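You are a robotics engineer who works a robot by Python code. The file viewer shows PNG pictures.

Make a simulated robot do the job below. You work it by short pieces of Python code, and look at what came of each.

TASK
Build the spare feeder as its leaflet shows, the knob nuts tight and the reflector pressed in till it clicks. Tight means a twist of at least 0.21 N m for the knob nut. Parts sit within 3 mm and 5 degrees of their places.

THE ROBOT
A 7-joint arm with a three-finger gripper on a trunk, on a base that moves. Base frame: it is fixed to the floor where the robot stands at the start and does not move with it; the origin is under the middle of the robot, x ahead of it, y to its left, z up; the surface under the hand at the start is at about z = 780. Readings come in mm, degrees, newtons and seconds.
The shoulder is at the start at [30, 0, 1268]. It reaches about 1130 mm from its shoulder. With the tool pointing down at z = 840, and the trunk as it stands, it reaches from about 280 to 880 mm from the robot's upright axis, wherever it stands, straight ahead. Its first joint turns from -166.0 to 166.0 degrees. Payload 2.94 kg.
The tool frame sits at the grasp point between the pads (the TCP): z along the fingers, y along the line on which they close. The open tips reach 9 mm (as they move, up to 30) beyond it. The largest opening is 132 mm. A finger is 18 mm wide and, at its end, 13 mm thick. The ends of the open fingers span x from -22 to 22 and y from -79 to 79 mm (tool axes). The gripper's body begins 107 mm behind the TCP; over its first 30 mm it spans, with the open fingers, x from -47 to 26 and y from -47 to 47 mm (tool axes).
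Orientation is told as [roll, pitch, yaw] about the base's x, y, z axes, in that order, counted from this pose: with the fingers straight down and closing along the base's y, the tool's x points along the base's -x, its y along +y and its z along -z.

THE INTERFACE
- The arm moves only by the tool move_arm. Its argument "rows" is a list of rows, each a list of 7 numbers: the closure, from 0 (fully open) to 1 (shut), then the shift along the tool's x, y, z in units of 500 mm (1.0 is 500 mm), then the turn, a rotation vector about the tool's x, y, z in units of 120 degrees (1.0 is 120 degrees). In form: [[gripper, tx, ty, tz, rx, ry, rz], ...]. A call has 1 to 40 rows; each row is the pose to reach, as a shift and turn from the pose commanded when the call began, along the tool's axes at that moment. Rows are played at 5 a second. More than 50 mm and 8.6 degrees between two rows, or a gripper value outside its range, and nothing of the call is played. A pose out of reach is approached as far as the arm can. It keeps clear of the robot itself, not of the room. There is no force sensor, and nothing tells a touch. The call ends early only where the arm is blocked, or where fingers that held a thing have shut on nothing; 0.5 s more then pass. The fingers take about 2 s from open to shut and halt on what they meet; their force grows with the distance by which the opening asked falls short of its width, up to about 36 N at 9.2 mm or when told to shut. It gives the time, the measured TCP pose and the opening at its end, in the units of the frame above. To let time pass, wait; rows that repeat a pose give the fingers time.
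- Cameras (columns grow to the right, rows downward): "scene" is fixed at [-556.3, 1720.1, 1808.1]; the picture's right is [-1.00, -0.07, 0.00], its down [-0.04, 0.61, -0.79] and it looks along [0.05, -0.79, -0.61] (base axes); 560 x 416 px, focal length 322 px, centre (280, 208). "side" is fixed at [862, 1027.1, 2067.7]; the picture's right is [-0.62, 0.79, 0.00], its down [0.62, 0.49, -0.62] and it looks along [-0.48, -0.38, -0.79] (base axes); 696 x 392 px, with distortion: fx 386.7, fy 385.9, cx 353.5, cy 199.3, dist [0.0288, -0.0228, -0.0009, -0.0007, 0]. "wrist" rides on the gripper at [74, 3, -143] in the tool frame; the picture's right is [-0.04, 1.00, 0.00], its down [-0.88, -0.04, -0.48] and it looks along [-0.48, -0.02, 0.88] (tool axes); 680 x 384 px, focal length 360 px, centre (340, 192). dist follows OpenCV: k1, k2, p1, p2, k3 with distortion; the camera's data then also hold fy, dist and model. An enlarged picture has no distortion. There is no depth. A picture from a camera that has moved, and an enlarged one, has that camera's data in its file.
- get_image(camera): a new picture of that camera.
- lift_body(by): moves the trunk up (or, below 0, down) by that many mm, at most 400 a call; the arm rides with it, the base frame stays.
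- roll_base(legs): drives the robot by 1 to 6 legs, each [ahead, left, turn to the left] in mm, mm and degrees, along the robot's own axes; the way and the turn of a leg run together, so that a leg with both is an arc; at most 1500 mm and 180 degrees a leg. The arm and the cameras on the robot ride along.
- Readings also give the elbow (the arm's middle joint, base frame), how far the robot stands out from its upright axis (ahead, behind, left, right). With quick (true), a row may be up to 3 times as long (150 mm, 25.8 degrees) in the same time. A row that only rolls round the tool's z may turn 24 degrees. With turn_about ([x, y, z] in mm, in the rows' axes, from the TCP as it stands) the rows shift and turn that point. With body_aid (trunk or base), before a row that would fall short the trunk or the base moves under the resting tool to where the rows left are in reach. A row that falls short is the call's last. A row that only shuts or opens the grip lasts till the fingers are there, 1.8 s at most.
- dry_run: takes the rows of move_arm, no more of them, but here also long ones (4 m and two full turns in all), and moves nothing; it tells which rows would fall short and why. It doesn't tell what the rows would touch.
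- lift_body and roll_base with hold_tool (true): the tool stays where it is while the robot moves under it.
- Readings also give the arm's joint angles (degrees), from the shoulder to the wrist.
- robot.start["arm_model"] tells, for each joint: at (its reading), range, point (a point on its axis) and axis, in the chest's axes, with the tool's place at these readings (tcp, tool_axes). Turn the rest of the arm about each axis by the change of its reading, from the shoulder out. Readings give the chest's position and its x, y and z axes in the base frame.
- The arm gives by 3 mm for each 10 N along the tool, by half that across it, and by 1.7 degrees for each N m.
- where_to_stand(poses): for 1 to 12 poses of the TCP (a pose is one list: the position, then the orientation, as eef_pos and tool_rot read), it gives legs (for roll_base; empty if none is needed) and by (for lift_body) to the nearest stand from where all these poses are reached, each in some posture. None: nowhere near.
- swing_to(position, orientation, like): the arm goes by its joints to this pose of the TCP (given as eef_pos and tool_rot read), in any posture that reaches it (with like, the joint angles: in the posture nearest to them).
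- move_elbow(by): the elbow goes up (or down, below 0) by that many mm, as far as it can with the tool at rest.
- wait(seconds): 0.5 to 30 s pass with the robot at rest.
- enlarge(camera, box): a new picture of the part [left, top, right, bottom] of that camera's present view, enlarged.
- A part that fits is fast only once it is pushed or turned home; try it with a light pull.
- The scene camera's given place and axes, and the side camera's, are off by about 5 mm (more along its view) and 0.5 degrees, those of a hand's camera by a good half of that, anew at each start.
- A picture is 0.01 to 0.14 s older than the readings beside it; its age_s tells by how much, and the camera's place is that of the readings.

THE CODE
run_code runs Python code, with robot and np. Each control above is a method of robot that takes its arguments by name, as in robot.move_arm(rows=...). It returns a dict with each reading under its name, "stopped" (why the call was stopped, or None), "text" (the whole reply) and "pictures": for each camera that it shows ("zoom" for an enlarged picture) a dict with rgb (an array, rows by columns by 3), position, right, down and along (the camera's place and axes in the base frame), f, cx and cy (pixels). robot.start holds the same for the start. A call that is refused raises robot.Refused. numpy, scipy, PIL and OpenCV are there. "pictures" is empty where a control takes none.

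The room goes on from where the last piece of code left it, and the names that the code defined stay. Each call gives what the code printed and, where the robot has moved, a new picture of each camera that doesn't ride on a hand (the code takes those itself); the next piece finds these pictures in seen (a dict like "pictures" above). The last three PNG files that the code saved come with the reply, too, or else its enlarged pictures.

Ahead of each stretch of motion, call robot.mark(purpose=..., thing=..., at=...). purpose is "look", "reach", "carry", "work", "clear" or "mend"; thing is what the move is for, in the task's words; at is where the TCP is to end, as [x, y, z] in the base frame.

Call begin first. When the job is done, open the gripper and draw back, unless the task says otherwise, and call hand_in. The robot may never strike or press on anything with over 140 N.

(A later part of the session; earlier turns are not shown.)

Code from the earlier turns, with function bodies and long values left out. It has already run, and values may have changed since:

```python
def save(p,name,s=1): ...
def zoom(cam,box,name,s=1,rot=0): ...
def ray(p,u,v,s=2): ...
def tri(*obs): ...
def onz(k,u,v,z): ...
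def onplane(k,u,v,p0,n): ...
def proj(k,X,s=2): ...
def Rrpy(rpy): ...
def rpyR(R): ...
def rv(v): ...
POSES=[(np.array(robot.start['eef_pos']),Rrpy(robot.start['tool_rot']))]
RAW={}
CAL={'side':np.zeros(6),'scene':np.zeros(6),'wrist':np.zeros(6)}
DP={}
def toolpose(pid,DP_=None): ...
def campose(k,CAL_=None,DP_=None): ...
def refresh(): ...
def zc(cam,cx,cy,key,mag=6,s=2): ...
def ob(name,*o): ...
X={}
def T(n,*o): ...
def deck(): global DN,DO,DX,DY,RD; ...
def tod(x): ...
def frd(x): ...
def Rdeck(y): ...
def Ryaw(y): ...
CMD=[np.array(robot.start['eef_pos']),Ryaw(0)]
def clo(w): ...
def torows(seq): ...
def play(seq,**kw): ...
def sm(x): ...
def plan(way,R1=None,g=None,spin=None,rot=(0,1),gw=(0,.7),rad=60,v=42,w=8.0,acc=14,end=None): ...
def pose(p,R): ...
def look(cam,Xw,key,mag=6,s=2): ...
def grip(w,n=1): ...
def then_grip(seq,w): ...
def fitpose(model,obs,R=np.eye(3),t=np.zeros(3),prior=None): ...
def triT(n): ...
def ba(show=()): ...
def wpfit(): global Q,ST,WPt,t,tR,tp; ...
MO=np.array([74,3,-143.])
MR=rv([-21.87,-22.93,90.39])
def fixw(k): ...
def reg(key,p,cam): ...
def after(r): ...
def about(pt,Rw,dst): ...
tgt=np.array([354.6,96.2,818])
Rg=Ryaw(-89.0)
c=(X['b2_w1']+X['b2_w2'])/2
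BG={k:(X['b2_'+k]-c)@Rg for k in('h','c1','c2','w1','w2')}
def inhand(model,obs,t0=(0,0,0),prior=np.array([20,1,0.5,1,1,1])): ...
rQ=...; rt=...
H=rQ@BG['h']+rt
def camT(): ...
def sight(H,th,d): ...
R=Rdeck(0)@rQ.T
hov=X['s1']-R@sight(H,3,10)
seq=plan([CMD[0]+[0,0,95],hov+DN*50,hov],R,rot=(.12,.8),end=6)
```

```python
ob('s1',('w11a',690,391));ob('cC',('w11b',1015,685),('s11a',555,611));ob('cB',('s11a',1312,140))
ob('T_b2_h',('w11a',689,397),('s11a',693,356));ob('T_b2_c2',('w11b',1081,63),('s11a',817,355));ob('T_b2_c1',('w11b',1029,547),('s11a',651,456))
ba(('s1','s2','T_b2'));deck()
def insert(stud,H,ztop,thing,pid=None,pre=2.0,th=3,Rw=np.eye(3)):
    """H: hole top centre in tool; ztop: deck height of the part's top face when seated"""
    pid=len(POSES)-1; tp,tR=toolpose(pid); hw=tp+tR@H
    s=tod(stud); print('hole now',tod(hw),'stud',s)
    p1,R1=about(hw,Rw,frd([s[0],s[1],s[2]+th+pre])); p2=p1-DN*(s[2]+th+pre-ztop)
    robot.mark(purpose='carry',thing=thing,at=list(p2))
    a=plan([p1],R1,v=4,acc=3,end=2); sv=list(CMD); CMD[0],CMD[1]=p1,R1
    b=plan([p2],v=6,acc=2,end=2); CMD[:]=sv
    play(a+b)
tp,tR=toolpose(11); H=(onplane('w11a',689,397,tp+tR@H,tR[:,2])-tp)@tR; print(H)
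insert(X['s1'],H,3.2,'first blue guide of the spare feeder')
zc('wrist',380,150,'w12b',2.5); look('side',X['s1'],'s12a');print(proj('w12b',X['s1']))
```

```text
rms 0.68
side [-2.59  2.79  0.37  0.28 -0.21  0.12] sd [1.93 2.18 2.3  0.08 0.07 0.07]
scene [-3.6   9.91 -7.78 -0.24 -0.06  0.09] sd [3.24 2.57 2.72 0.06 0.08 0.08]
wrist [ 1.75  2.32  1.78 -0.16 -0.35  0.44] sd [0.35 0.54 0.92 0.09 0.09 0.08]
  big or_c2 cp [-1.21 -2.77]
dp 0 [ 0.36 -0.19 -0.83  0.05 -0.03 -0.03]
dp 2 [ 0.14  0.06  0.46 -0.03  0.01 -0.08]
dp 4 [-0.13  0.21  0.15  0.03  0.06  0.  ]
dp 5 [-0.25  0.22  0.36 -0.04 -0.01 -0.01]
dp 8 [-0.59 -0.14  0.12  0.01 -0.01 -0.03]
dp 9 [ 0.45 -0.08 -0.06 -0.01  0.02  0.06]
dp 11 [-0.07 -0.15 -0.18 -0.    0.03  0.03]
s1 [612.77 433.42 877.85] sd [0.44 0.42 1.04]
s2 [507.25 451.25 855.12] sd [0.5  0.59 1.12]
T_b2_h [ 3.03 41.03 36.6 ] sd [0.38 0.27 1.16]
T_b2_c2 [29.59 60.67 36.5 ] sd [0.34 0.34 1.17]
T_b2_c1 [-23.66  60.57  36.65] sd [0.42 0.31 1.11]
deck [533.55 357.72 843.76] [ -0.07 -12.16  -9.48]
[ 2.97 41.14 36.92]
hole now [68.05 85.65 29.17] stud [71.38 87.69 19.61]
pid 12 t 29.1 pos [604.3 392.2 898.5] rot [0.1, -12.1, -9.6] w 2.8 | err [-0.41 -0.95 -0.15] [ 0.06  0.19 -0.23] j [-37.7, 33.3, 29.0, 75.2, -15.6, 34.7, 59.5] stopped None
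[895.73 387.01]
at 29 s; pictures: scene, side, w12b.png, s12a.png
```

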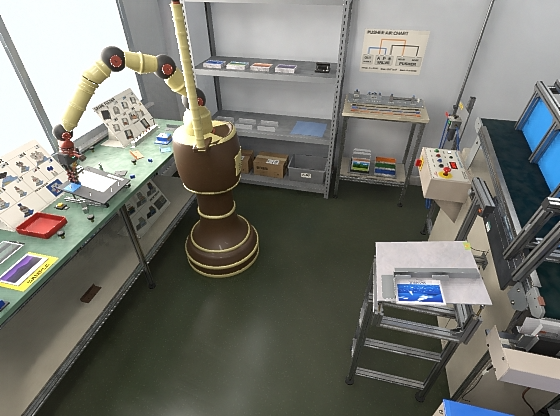

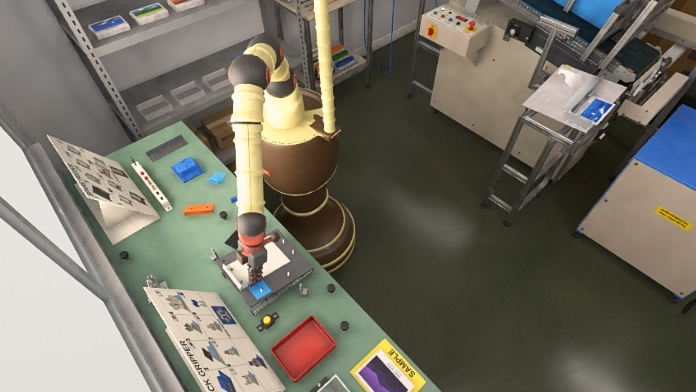

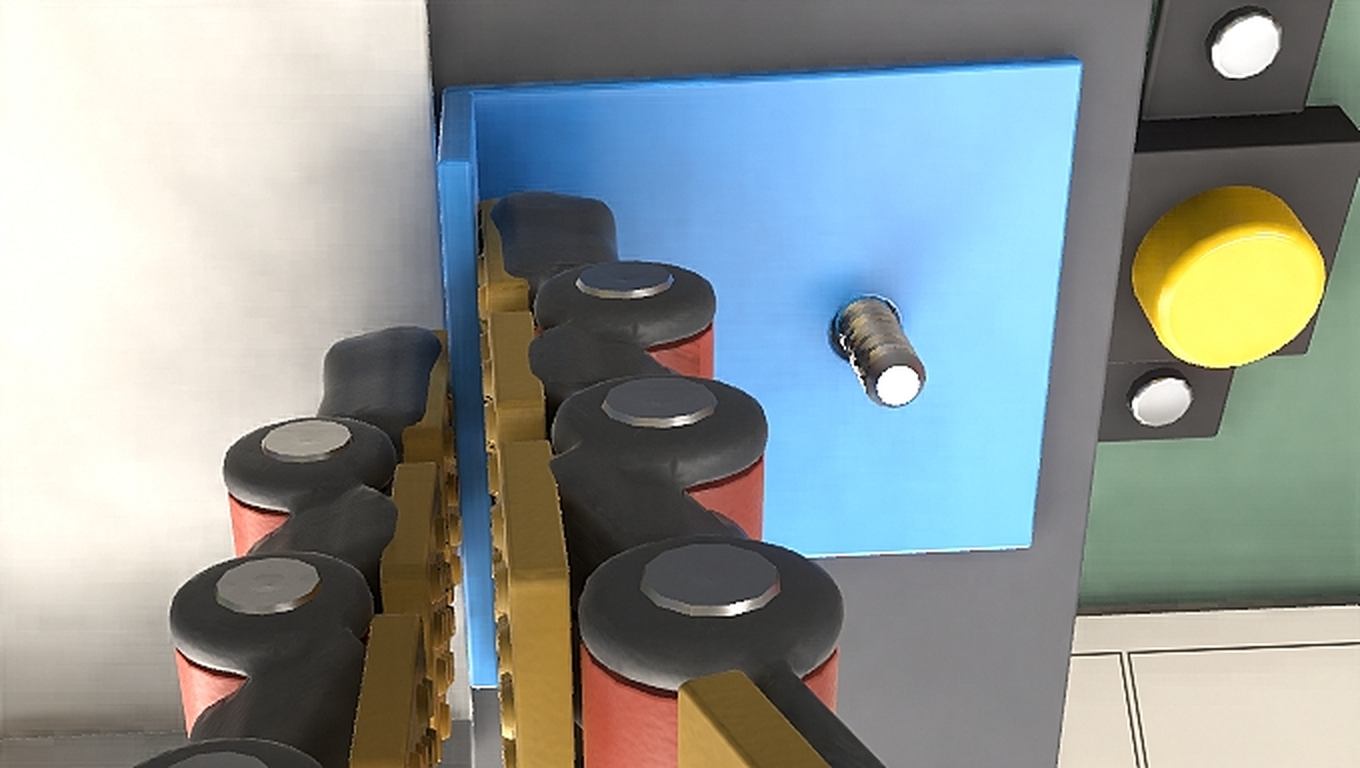

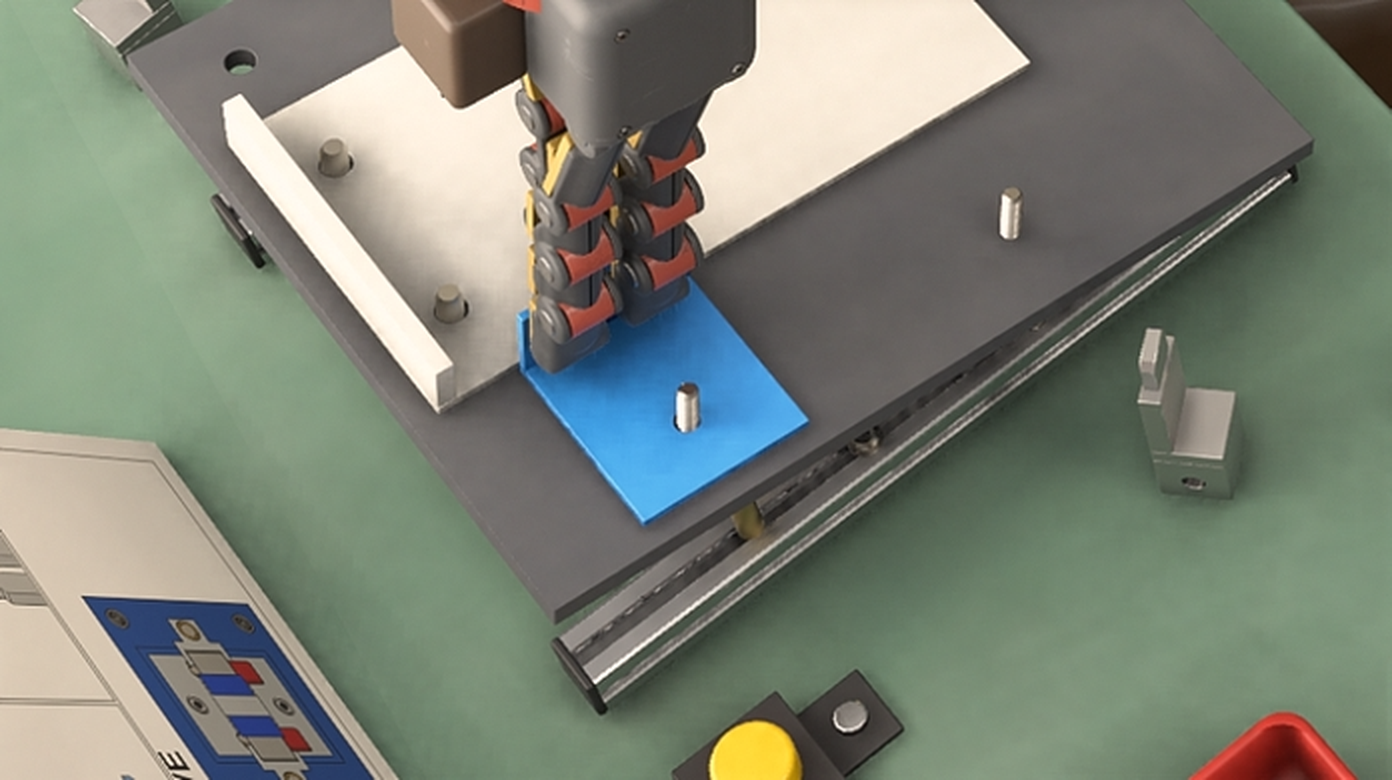

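```python
ob('s1',('w12b',898,385))
a=T('b1 wall',('s2',519,126),('cp',854,243)); b=onz('s2',650,154,a[2]); print(b,X['b1_h'])
c=(a+b)/2; yaw=np.degrees(np.arctan2(*(b-a)[[1,0]])); print(c,yaw)
robot.mark(purpose='clear',thing='first blue guide of the spare feeder',at=list(CMD[0]))
play(grip(24))
robot.mark(purpose='reach',thing='second blue guide of the spare feeder',at=[c[0],c[1],818])
h=np.array([c[0],c[1],855])
seq=plan([CMD[0]+DN*70,h+[10,30,70],h],Ryaw(yaw),rot=(.08,.92),end=7); print(len(seq),robot.dry_run(rows=torows(seq))['text'])
play(seq); n=len(POSES)-1
look('side',X['s1'],f's{n}a'); look('wrist',(X['b1_h']+c)/2,f'w{n}a',3); zc('wrist',340,192,f'w{n}',1);
```

```text
b1 wall [ 382.73 -170.53  806.07] [0.1, 0.1]
[ 361.72 -121.61  806.07] [ 334.03 -162.13  781.11]
[ 372.22 -146.07  806.07] 113.2400463487874
pid 13 t 30.1 pos [604.6 392.2 897.8] rot [0.0, -12.1, -9.6] w 24.0 | err [-0.11 -0.95 -0.85] [-0.04  0.21 -0.25] j [-37.7, 33.4, 29.0, 75.2, -15.6, 34.7, 59.5] stopped None
25 every row is in reach
pid 14 t 36.2 pos [ 371.7 -147.   856.6] rot [0.1, -0.1, 113.2] w 24.0 | err [-0.52 -0.93  1.6 ] [ 0.05  0.13 -0.04] j [23.4, 10.6, 39.3, 117.5, 0.4, 12.5, -136.9] stopped None
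at 36 s; pictures: scene, side, s14a.png, w14a.png, w14.png
```

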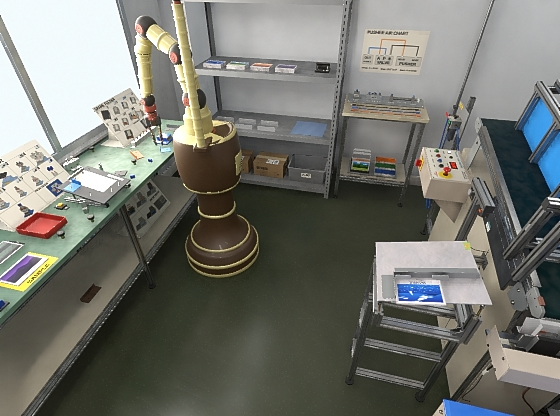

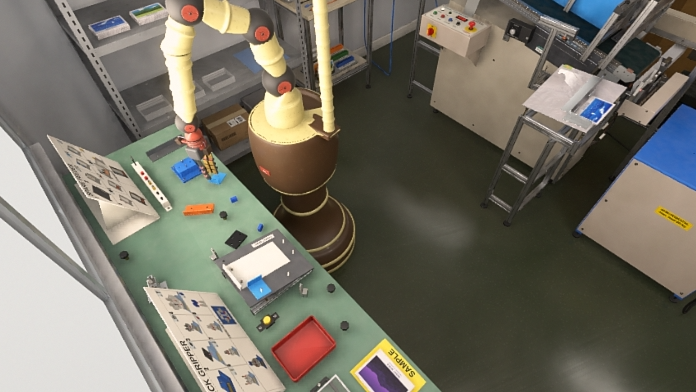

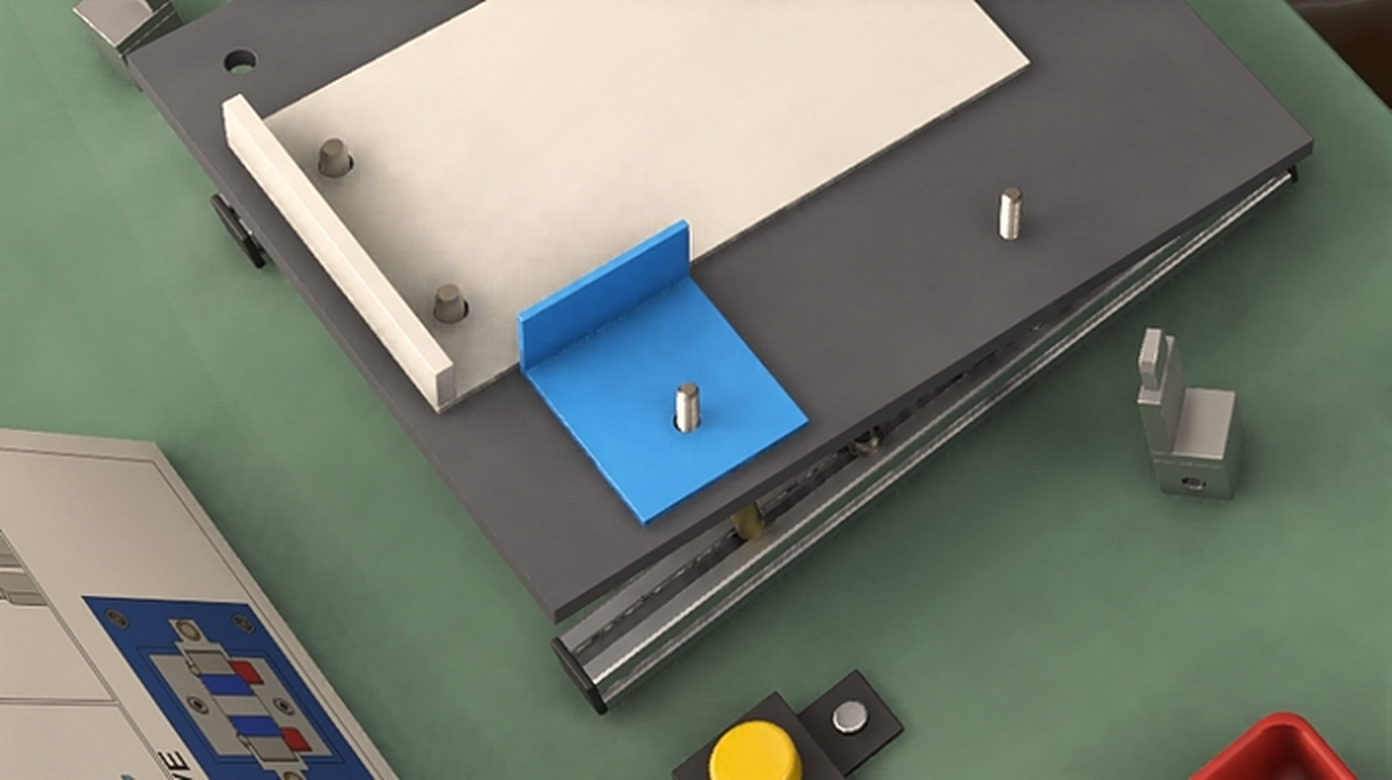

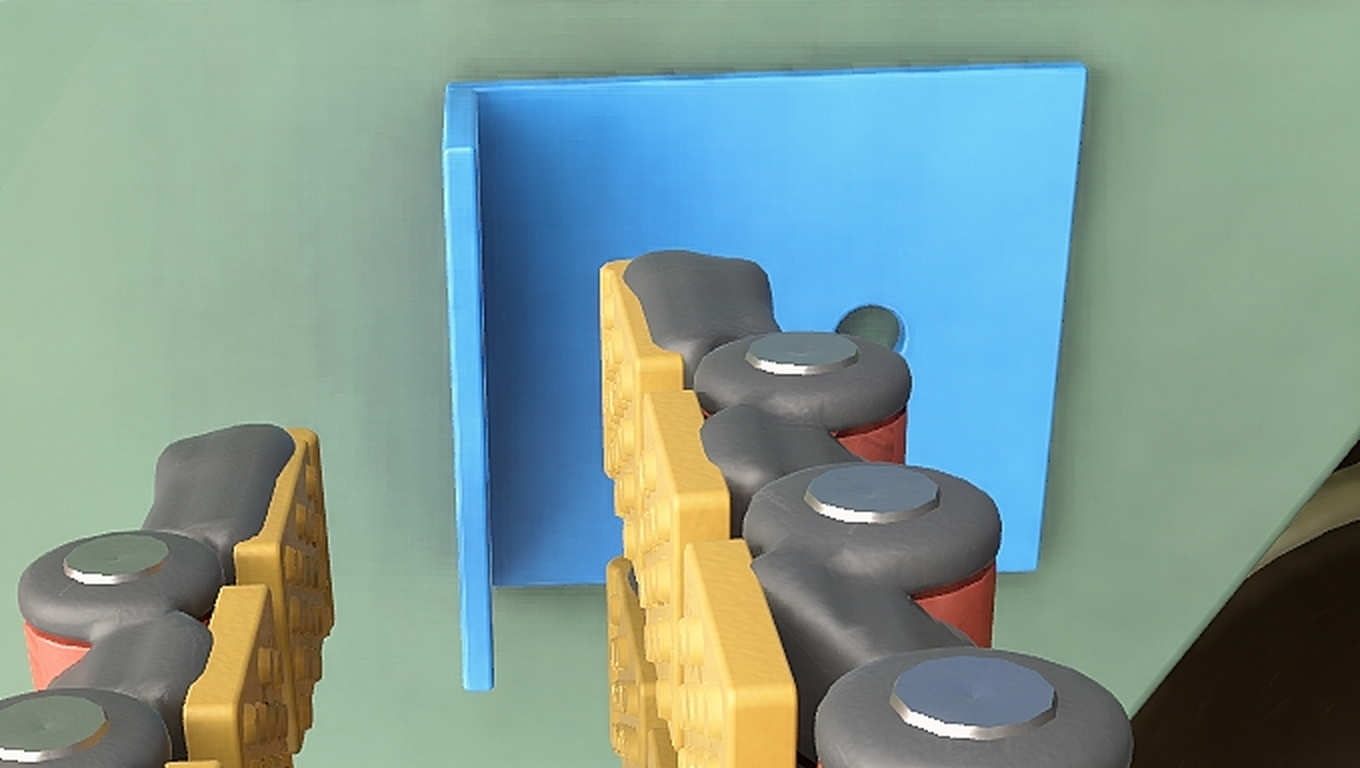

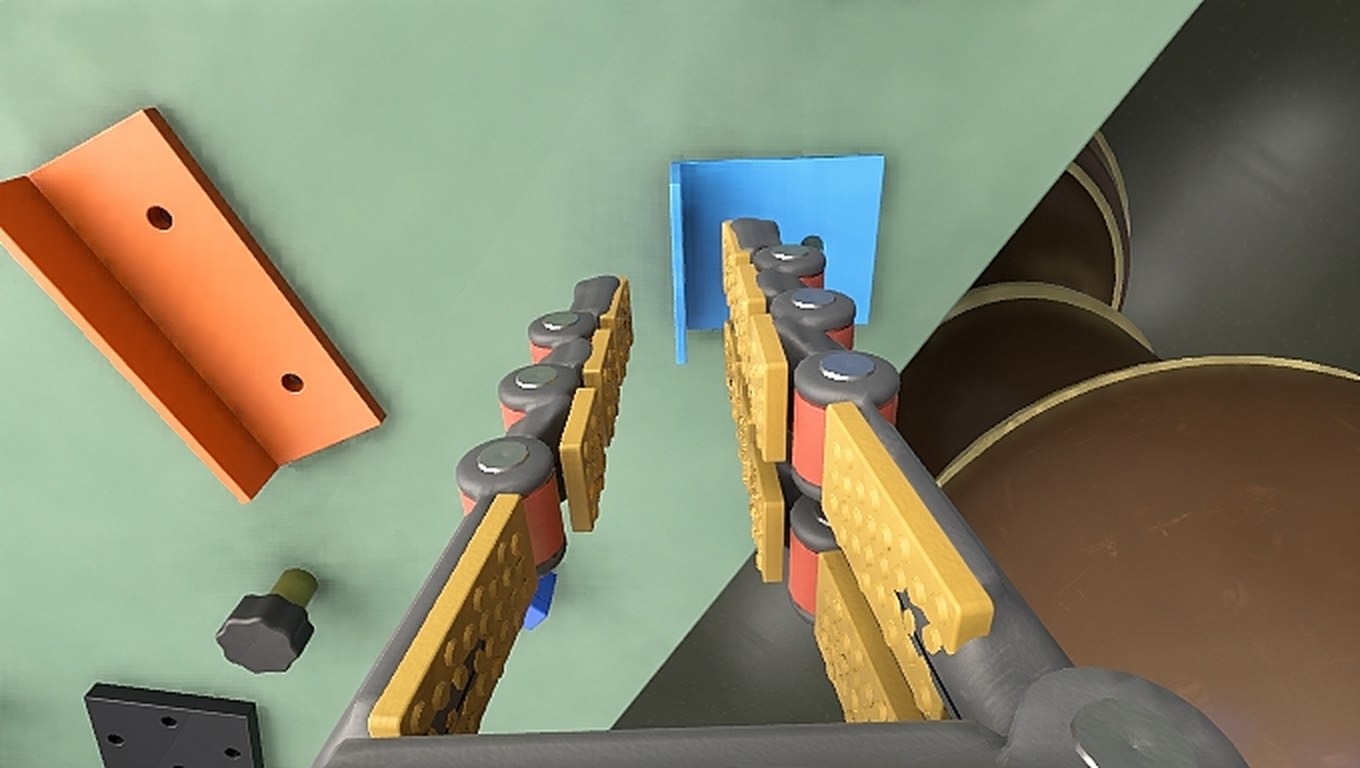

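```python
ob('or_h1',('w14',160,218));ob('or_h2',('w14',292,382))
ob('b1_c2',('w14a',1087,68),('s2',621,54),('cp',978,267));ob('b1_c1',('w14a',1036,571),('s2',746,83),('cp',983,310))
ob('b1_w2',('w14a',459,149),('s2',519,126),('cp',854,243));ob('b1_w1',('w14a',479,690),('s2',650,154))
zc('wrist',133,312,'w14k',6)
ba(('b1','s1','s2'));deck()
c=(X['b1_w1']+X['b1_w2'])/2; d=X['b1_w1']-X['b1_w2']+X['b1_c1']-X['b1_c2']; yaw=np.degrees(np.arctan2(d[1],d[0])); print(c,yaw)
Rg=Ryaw(yaw); tgt=np.array([c[0],c[1],818])-Rg[:,0]*2-DP[14][:3]*0.5
robot.mark(purpose='reach',thing='second blue guide of the spare feeder',at=list(tgt))
play(then_grip(plan([tgt+[0,0,20],tgt],Rg,rot=(0,.5),end=5),0))
zc('wrist',380,150,'w15a',2.5);
```

```text
rms 0.67
side [-2.35  2.52  0.46  0.27 -0.22  0.12] sd [1.85 2.11 2.14 0.08 0.07 0.07]
scene [-3.77  9.9  -7.69 -0.25 -0.06  0.1 ] sd [3.05 2.51 2.33 0.05 0.08 0.08]
wrist [ 1.71  2.35  1.67 -0.15 -0.34  0.43] sd [0.33 0.53 0.88 0.09 0.08 0.07]
  big or_c2 cp [-1.15 -2.76]
dp 0 [ 0.41 -0.2  -1.04  0.04 -0.04 -0.03]
dp 2 [ 0.16  0.09  0.37 -0.02  0.01 -0.08]
dp 4 [-0.16  0.24  0.09  0.04  0.05  0.  ]
dp 5 [-0.28  0.25  0.3  -0.03 -0.01 -0.01]
dp 8 [-0.62 -0.09  0.08  0.01 -0.01 -0.03]
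dp 9 [ 0.43 -0.02 -0.14 -0.01  0.02  0.06]
dp 11 [-0.1  -0.09 -0.2   0.    0.03  0.03]
dp 12 [ 0.1  -0.16  0.05 -0.   -0.   -0.  ]
dp 14 [-0.06 -0.1   0.44  0.   -0.01  0.01]
b1_h [ 334.03 -162.04  780.98] sd [0.48 0.6  1.06]
s1 [612.72 433.52 877.81] sd [0.42 0.36 0.99]
s2 [507.22 451.36 855.11] sd [0.48 0.54 1.1 ]
b1_c2 [ 325.33 -194.02  780.05] sd [0.49 0.49 1.12]
b1_c1 [ 305.34 -144.27  780.32] sd [0.48 0.49 1.08]
b1_w2 [ 382.34 -170.92  805.63] sd [0.42 0.45 1.07]
b1_w1 [ 362.09 -121.48  805.94] sd [0.41 0.46 1.07]
deck [533.53 357.82 843.73] [ -0.07 -12.16  -9.48]
[ 372.22 -146.2   805.78] 112.08280424007421
pid 15 t 38.8 pos [ 372.7 -144.3  817.5] rot [0.2, -0.2, 112.2] w 3.1 | err [ 1.21 -0.   -0.28] [0.11 0.26 0.12] j [23.1, 15.0, 41.9, 114.8, 0.6, 8.3, -135.8] stopped None
at 39 s; pictures: scene, side, w14k.png, w15a.png
```

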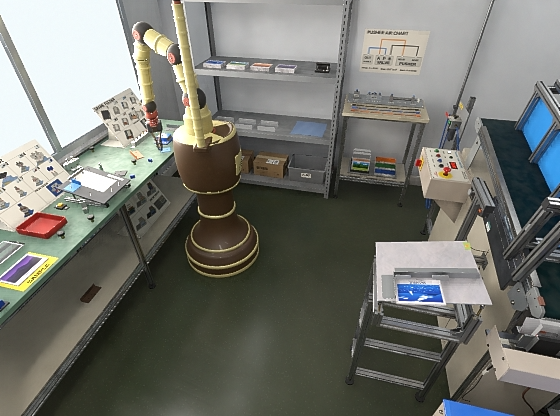

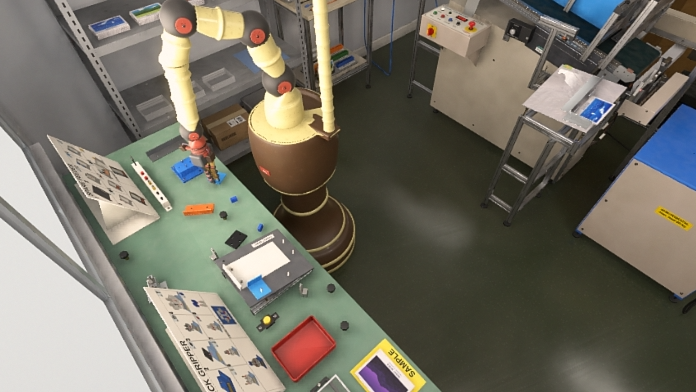

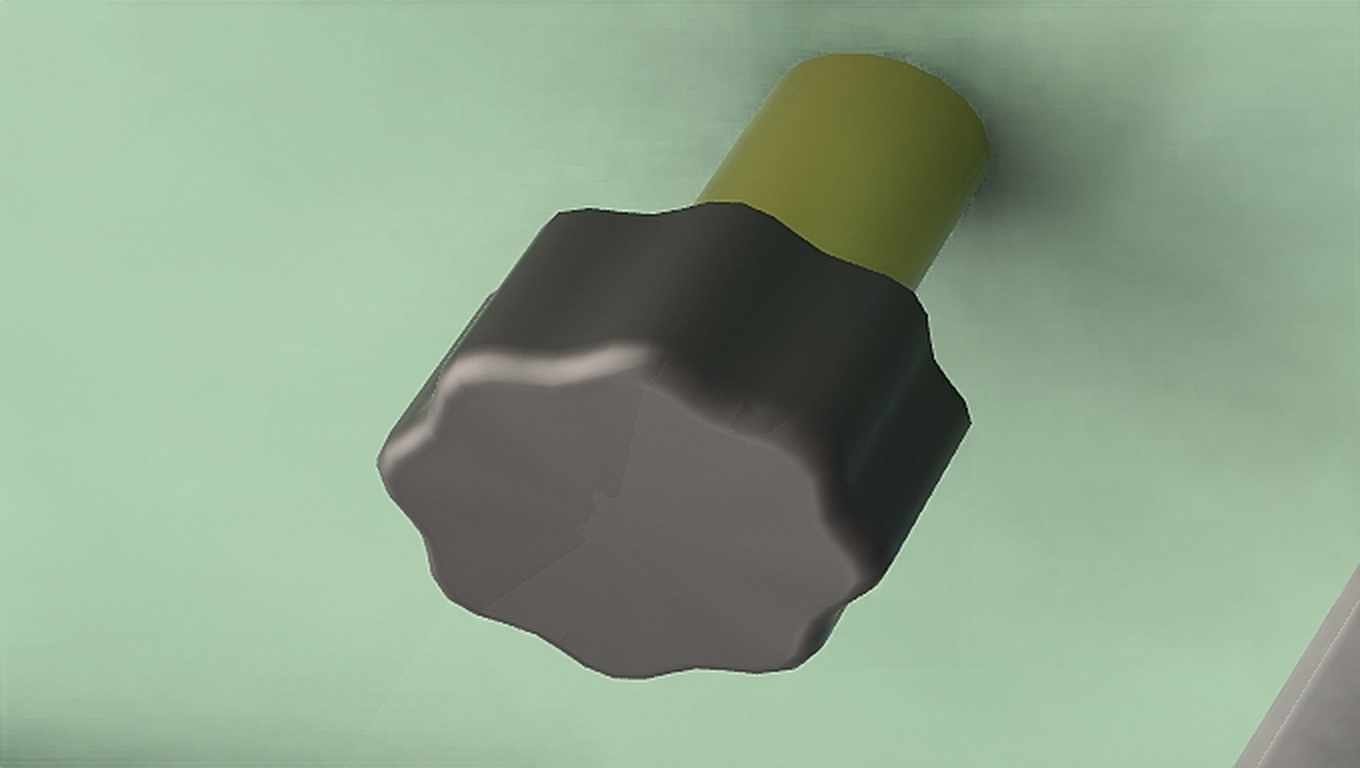

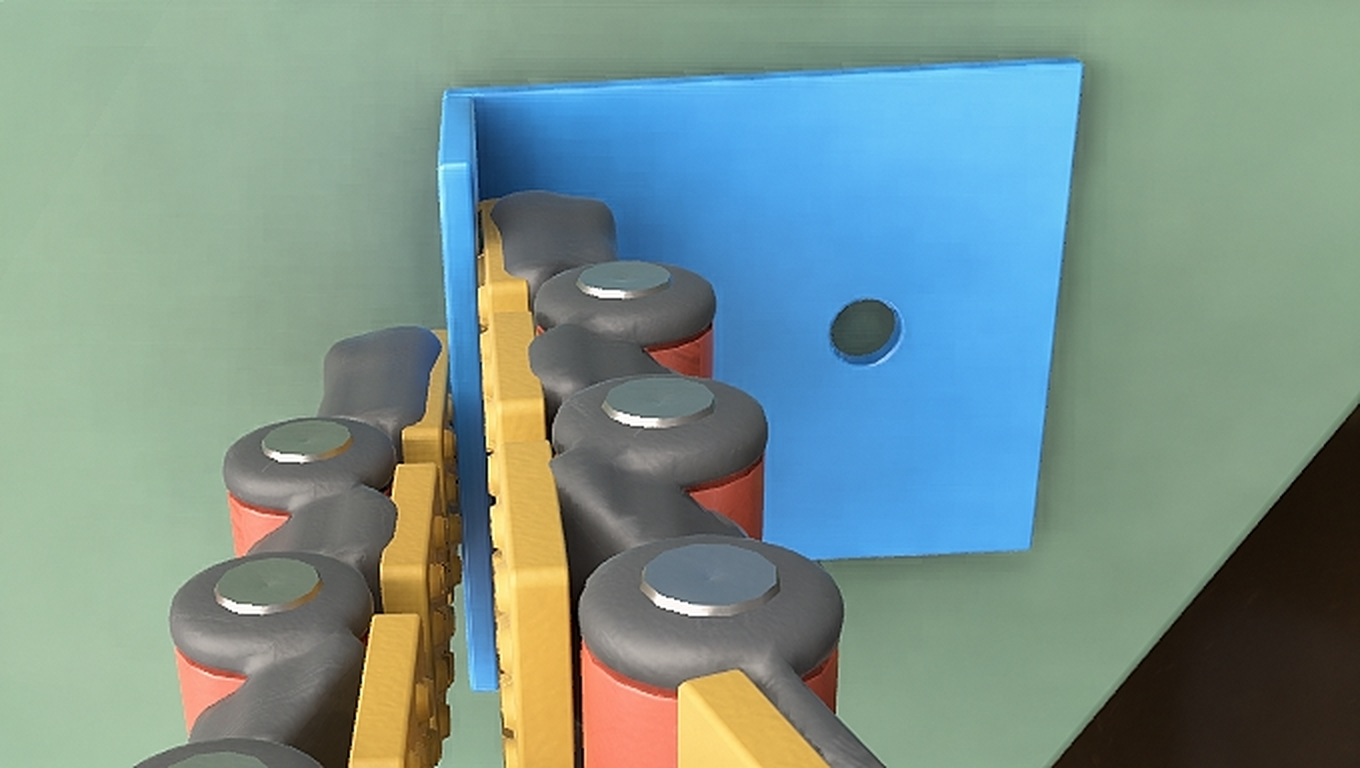

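```python
rQ,rt=inhand(BG,[('h','w15a',867,331),('c2','w15a',1083,65),('c1','w15a',1030,549),('w2','w15a',455,165),('w1','w15a',485,690)])
H=rQ@BG['h']+rt; print(H)
R=Rdeck(0)@rQ.T; hov=X['s2']-R@sight(H,3,9)
robot.mark(purpose='carry',thing='second blue guide of the spare feeder',at=list(X['s2']-DN*16.7-R@H))
seq=plan([CMD[0]+[0,0,100],hov+DN*55,hov],R,rot=(.08,.85),end=6); print(len(seq),robot.dry_run(rows=torows(seq))['text'])
play(seq)
look('wrist',X['s2'],'w16a',6); zc('wrist',340,192,'w16',1); look('side',X['s2'],'s16a'); print(proj('w16a',X['s2']),proj('w16a',CMD[0]+CMD[1]@H))
```

```text
fit d [ 2.48 -0.32 -0.75] [-0.    0.27  0.02] sd [0.1  0.16 0.37 0.24 0.21 0.11] res [0.29 0.76 0.81 0.77 1.51]
[ 3.1  41.11 36.25]
26 every row is in reach
pid 16 t 45.1 pos [491.  411.  898.7] rot [-0.3, -12.2, -9.3] w 3.1 | err [ 0.13  0.08 -0.72] [-0.18  0.26  0.11] j [-46.1, 20.9, 40.3, 81.6, -19.7, 31.7, 71.9] stopped None
[678.72 388.13] [685.03 400.  ]
at 45 s; pictures: scene, side, w16a.png, w16.png, s16a.png
```

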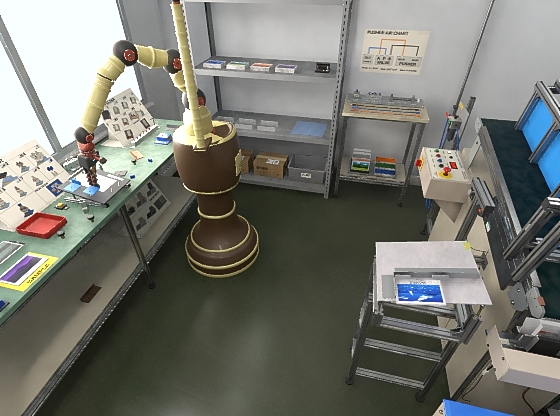

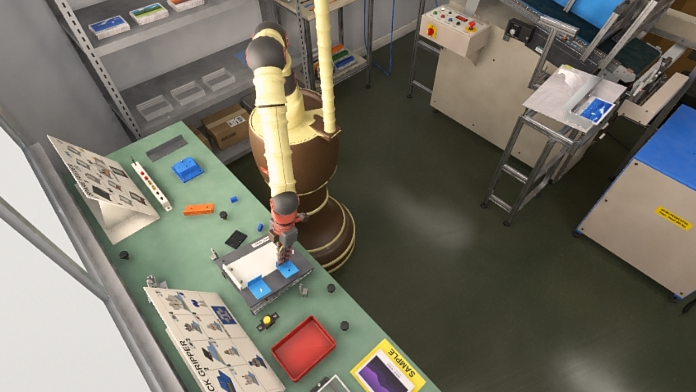

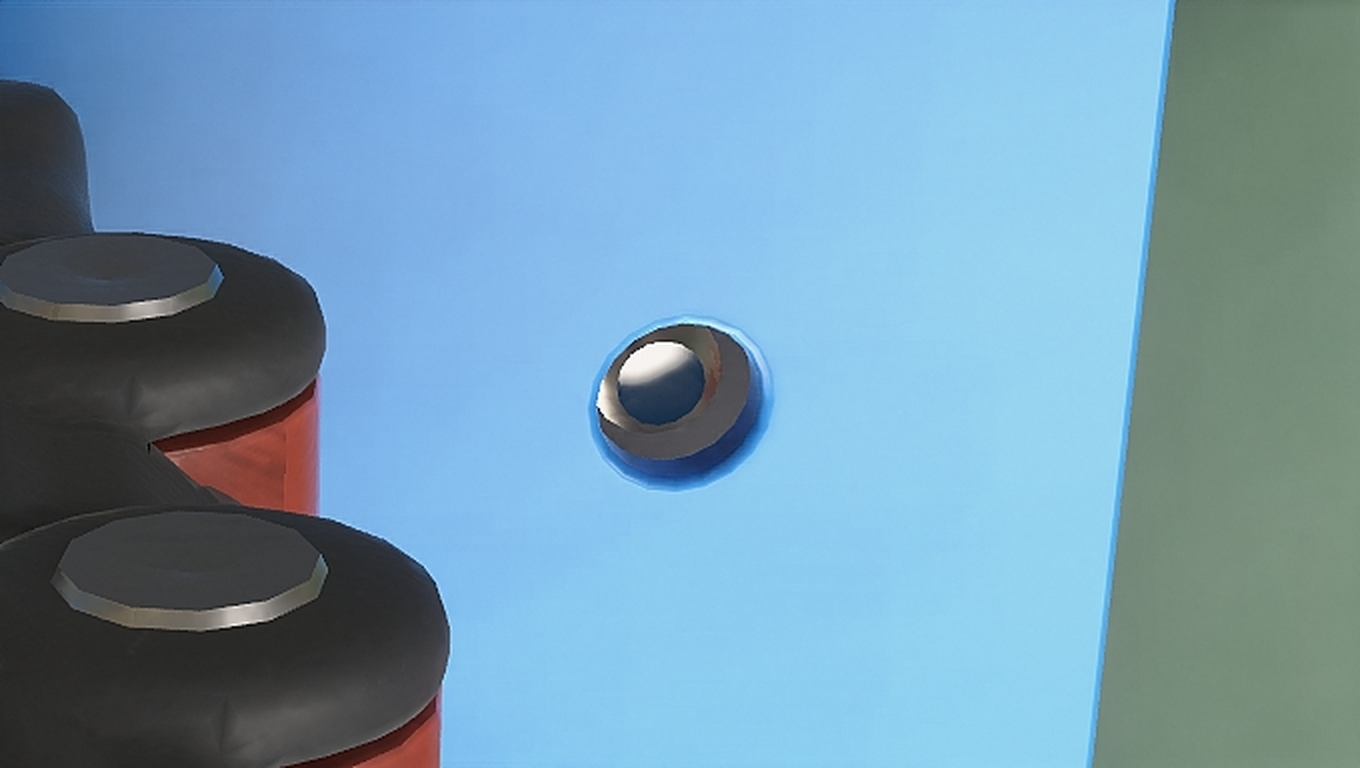

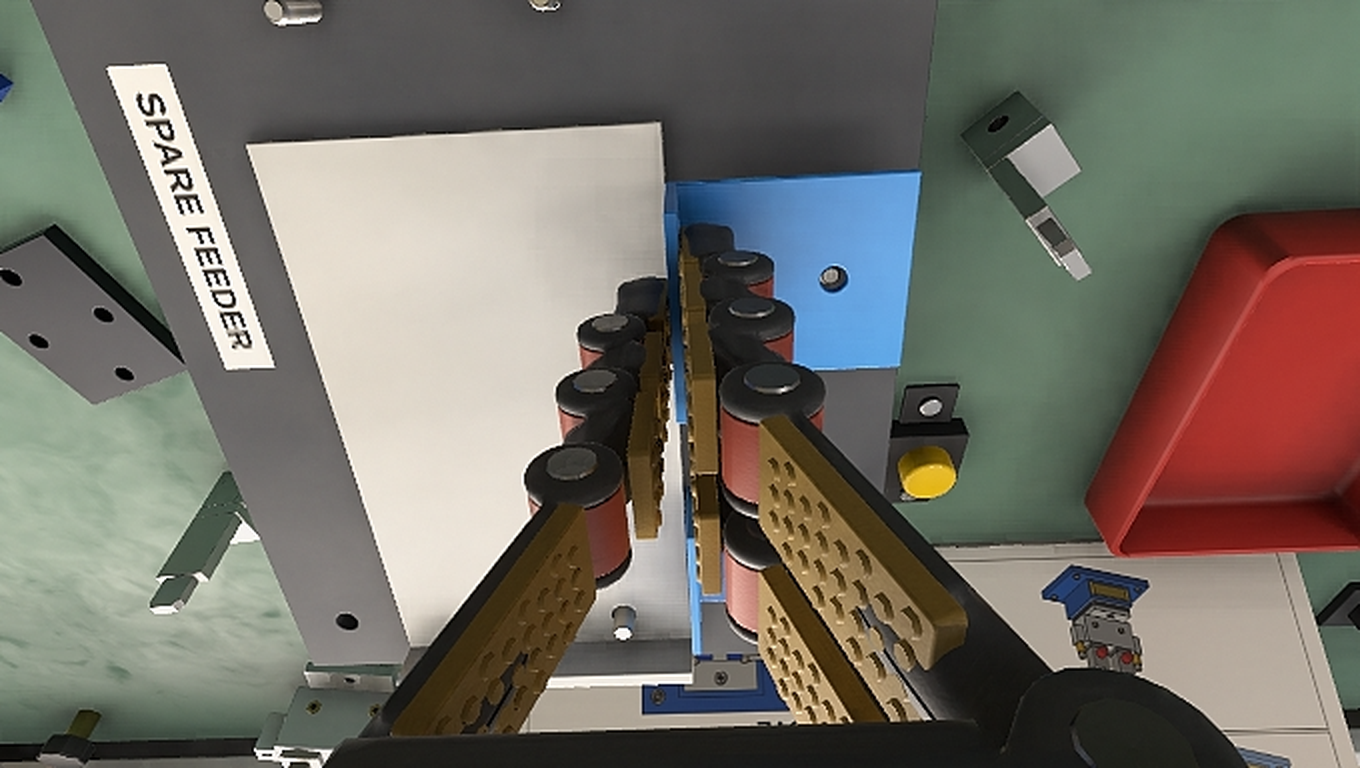

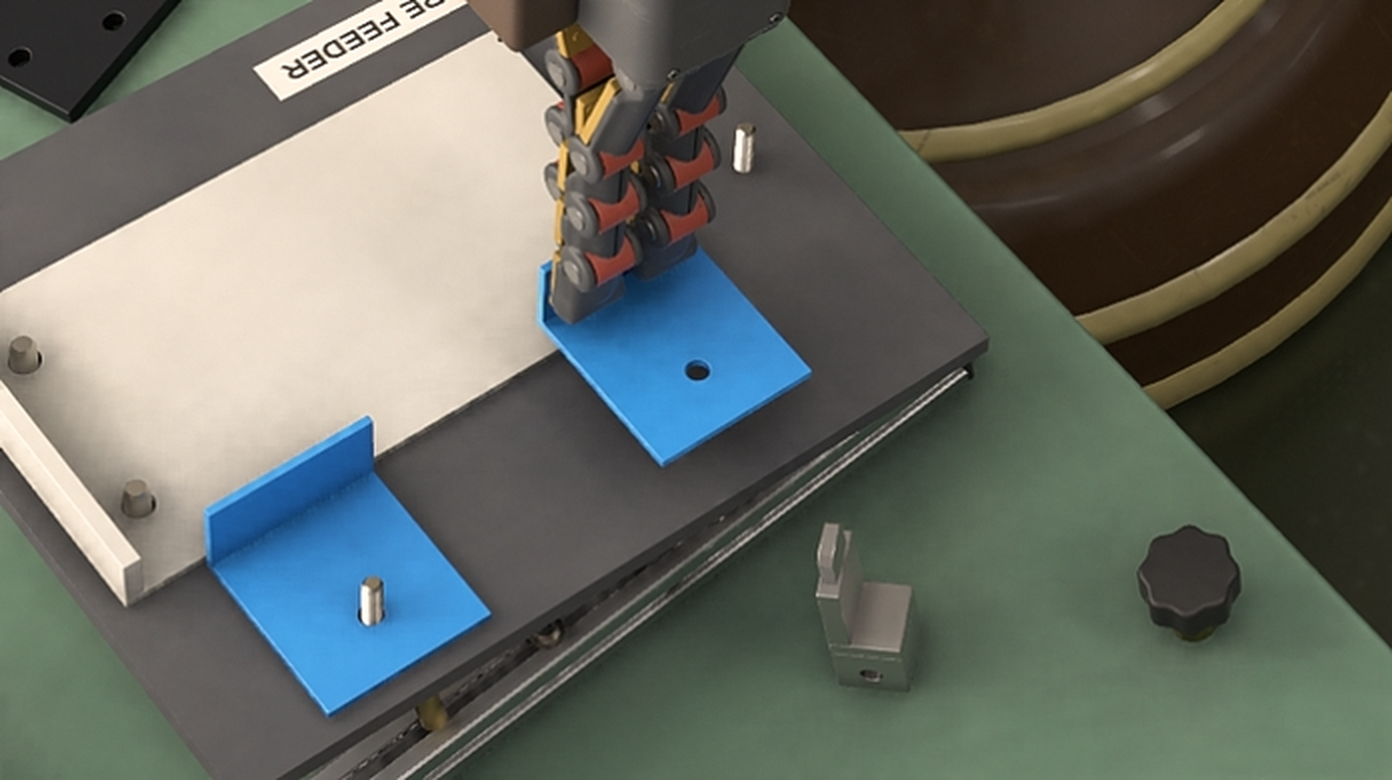

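```python
ob('s2',('w16a',661.5,382.5));ob('s4',('w16',273,12));ob('hole',('w16',347,621));ob('lb1',('w16',107,67));ob('lb2',('w16',226,369));ob('pin2',('w16',623,632))
ba(('s1','s2','s3','s4'));deck()
tp,tR=toolpose(16); H=(onplane('w16a',681,403,tp+tR@H,tR[:,2])-tp)@tR; print(H)
insert(X['s2'],H,3.2,'second blue guide of the spare feeder')
zc('wrist',380,150,'w17b',2.5); print(proj('w17b',X['s2']))
```

```text
rms 0.67
side [-2.46  2.19  1.09  0.26 -0.22  0.1 ] sd [1.79 2.05 2.09 0.07 0.07 0.06]
scene [-4.14  9.31 -6.43 -0.25 -0.06  0.09] sd [2.86 2.39 2.23 0.05 0.07 0.07]
wrist [ 1.62  2.38  1.82 -0.15 -0.31  0.43] sd [0.32 0.52 0.87 0.08 0.08 0.07]
  big or_c2 cp [-1.11 -2.73]
dp 0 [ 0.39 -0.25 -1.05  0.03 -0.04 -0.03]
dp 2 [-0.01  0.02  0.37 -0.04  0.01 -0.09]
dp 4 [-0.33  0.14  0.17  0.04  0.07 -0.01]
dp 5 [-0.46  0.2   0.44 -0.04 -0.01 -0.02]
dp 8 [-0.6  -0.15  0.1   0.   -0.01 -0.03]
dp 9 [ 0.47 -0.09 -0.08 -0.01  0.02  0.06]
dp 11 [-0.18 -0.2  -0.26 -0.    0.03  0.03]
dp 12 [ 0.04 -0.27 -0.01 -0.   -0.   -0.  ]
dp 14 [ 0.09 -0.17  0.49  0.   -0.02  0.01]
dp 16 [ 0.49  0.77 -0.22  0.05 -0.01  0.04]
s1 [612.56 433.35 877.98] sd [0.41 0.34 0.98]
s2 [507.02 451.33 855.34] sd [0.44 0.42 1.  ]
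s3 [427.12 393.83 840.1 ] sd [0.45 0.52 1.09]
s4 [416.74 332.93 840.19] sd [0.39 0.48 1.08]
deck [533.41 357.62 843.84] [ -0.06 -12.17  -9.47]
[ 2.91 40.93 36.25]
hole now [-40.35  87.3   28.56] stud [-38.1   88.07  20.07]
pid 17 t 47.3 pos [497.8 410.2 876.2] rot [0.0, -12.2, -9.4] w 3.1 | err [-0.63 -0.21  1.1 ] [0.11 0.21 0.08] j [-45.5, 23.2, 41.1, 80.2, -20.5, 29.8, 72.3] stopped None
[905.77 395.23]
at 47 s; pictures: scene, side, w17b.png
```

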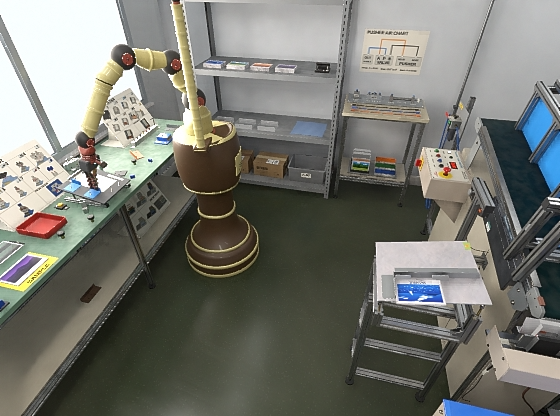

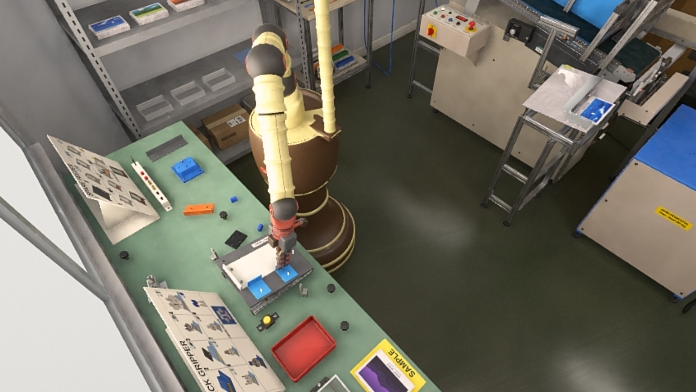

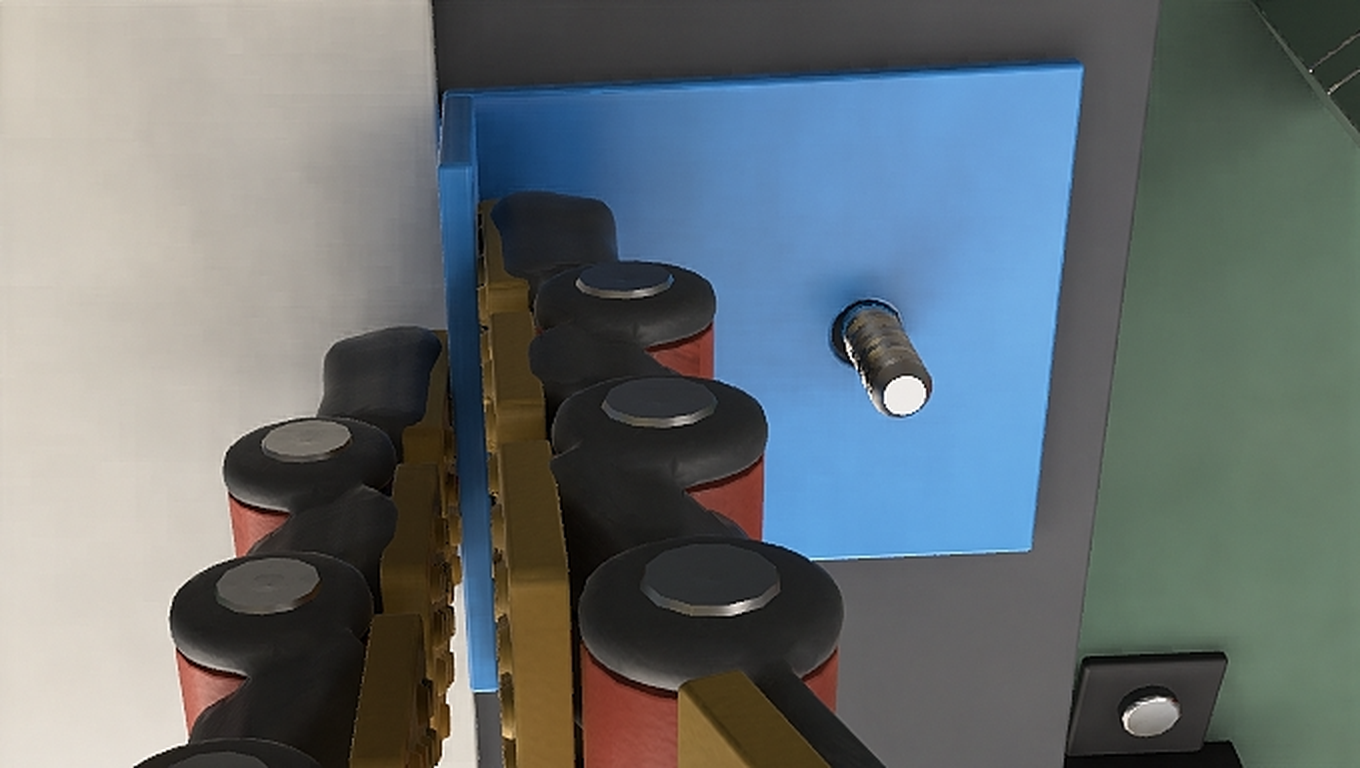

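```python
ob('s2',('w17b',905,395))
a=T('gr wall',('s1',351,302),('w0b',191,319)); b=onz('s1',768,86,a[2])
c=(a+b)/2; yaw=np.degrees(np.arctan2(*(a-b)[[1,0]])); print(c,yaw)
robot.mark(purpose='clear',thing='second blue guide of the spare feeder',at=list(CMD[0]))
play(grip(24))
robot.mark(purpose='reach',thing='grey rail of the spare feeder',at=[c[0],c[1],818])
h=np.array([c[0],c[1],862])
seq=plan([CMD[0]+DN*75,h+[0,25,75],h],Ryaw(yaw),rot=(.08,.8),end=7); print(len(seq),robot.dry_run(rows=torows(seq))['text'])
play(seq); n=len(POSES)-1
look('side',frd([0,40,0]),f's{n}a'); look('side',c,f's{n}b'); zc('wrist',350,140,f'w{n}a',1.35);
```

```text
gr wall [ 457.94 -512.16  807.67] [0.4, 0.4]
[ 369.61 -499.55  807.67] -8.12386052926651
pid 18 t 48.3 pos [498.  410.5 874.6] rot [-0.1, -12.2, -9.4] w 23.9 | err [-0.43  0.09 -0.5 ] [0.01 0.23 0.06] j [-45.5, 23.4, 41.0, 80.0, -20.4, 29.9, 72.2] stopped None
29 every row is in reach
pid 19 t 55.2 pos [ 370.5 -500.6  862. ] rot [0.1, 0.0, -8.1] w 23.9 | err [ 0.89 -1.05  0.  ] [ 0.1  -0.01  0.02] j [55.8, 29.1, 34.3, 81.3, 0.0, 35.1, -47.8] stopped None
at 55 s; pictures: scene, side, s19a.png, s19b.png, w19a.png
```

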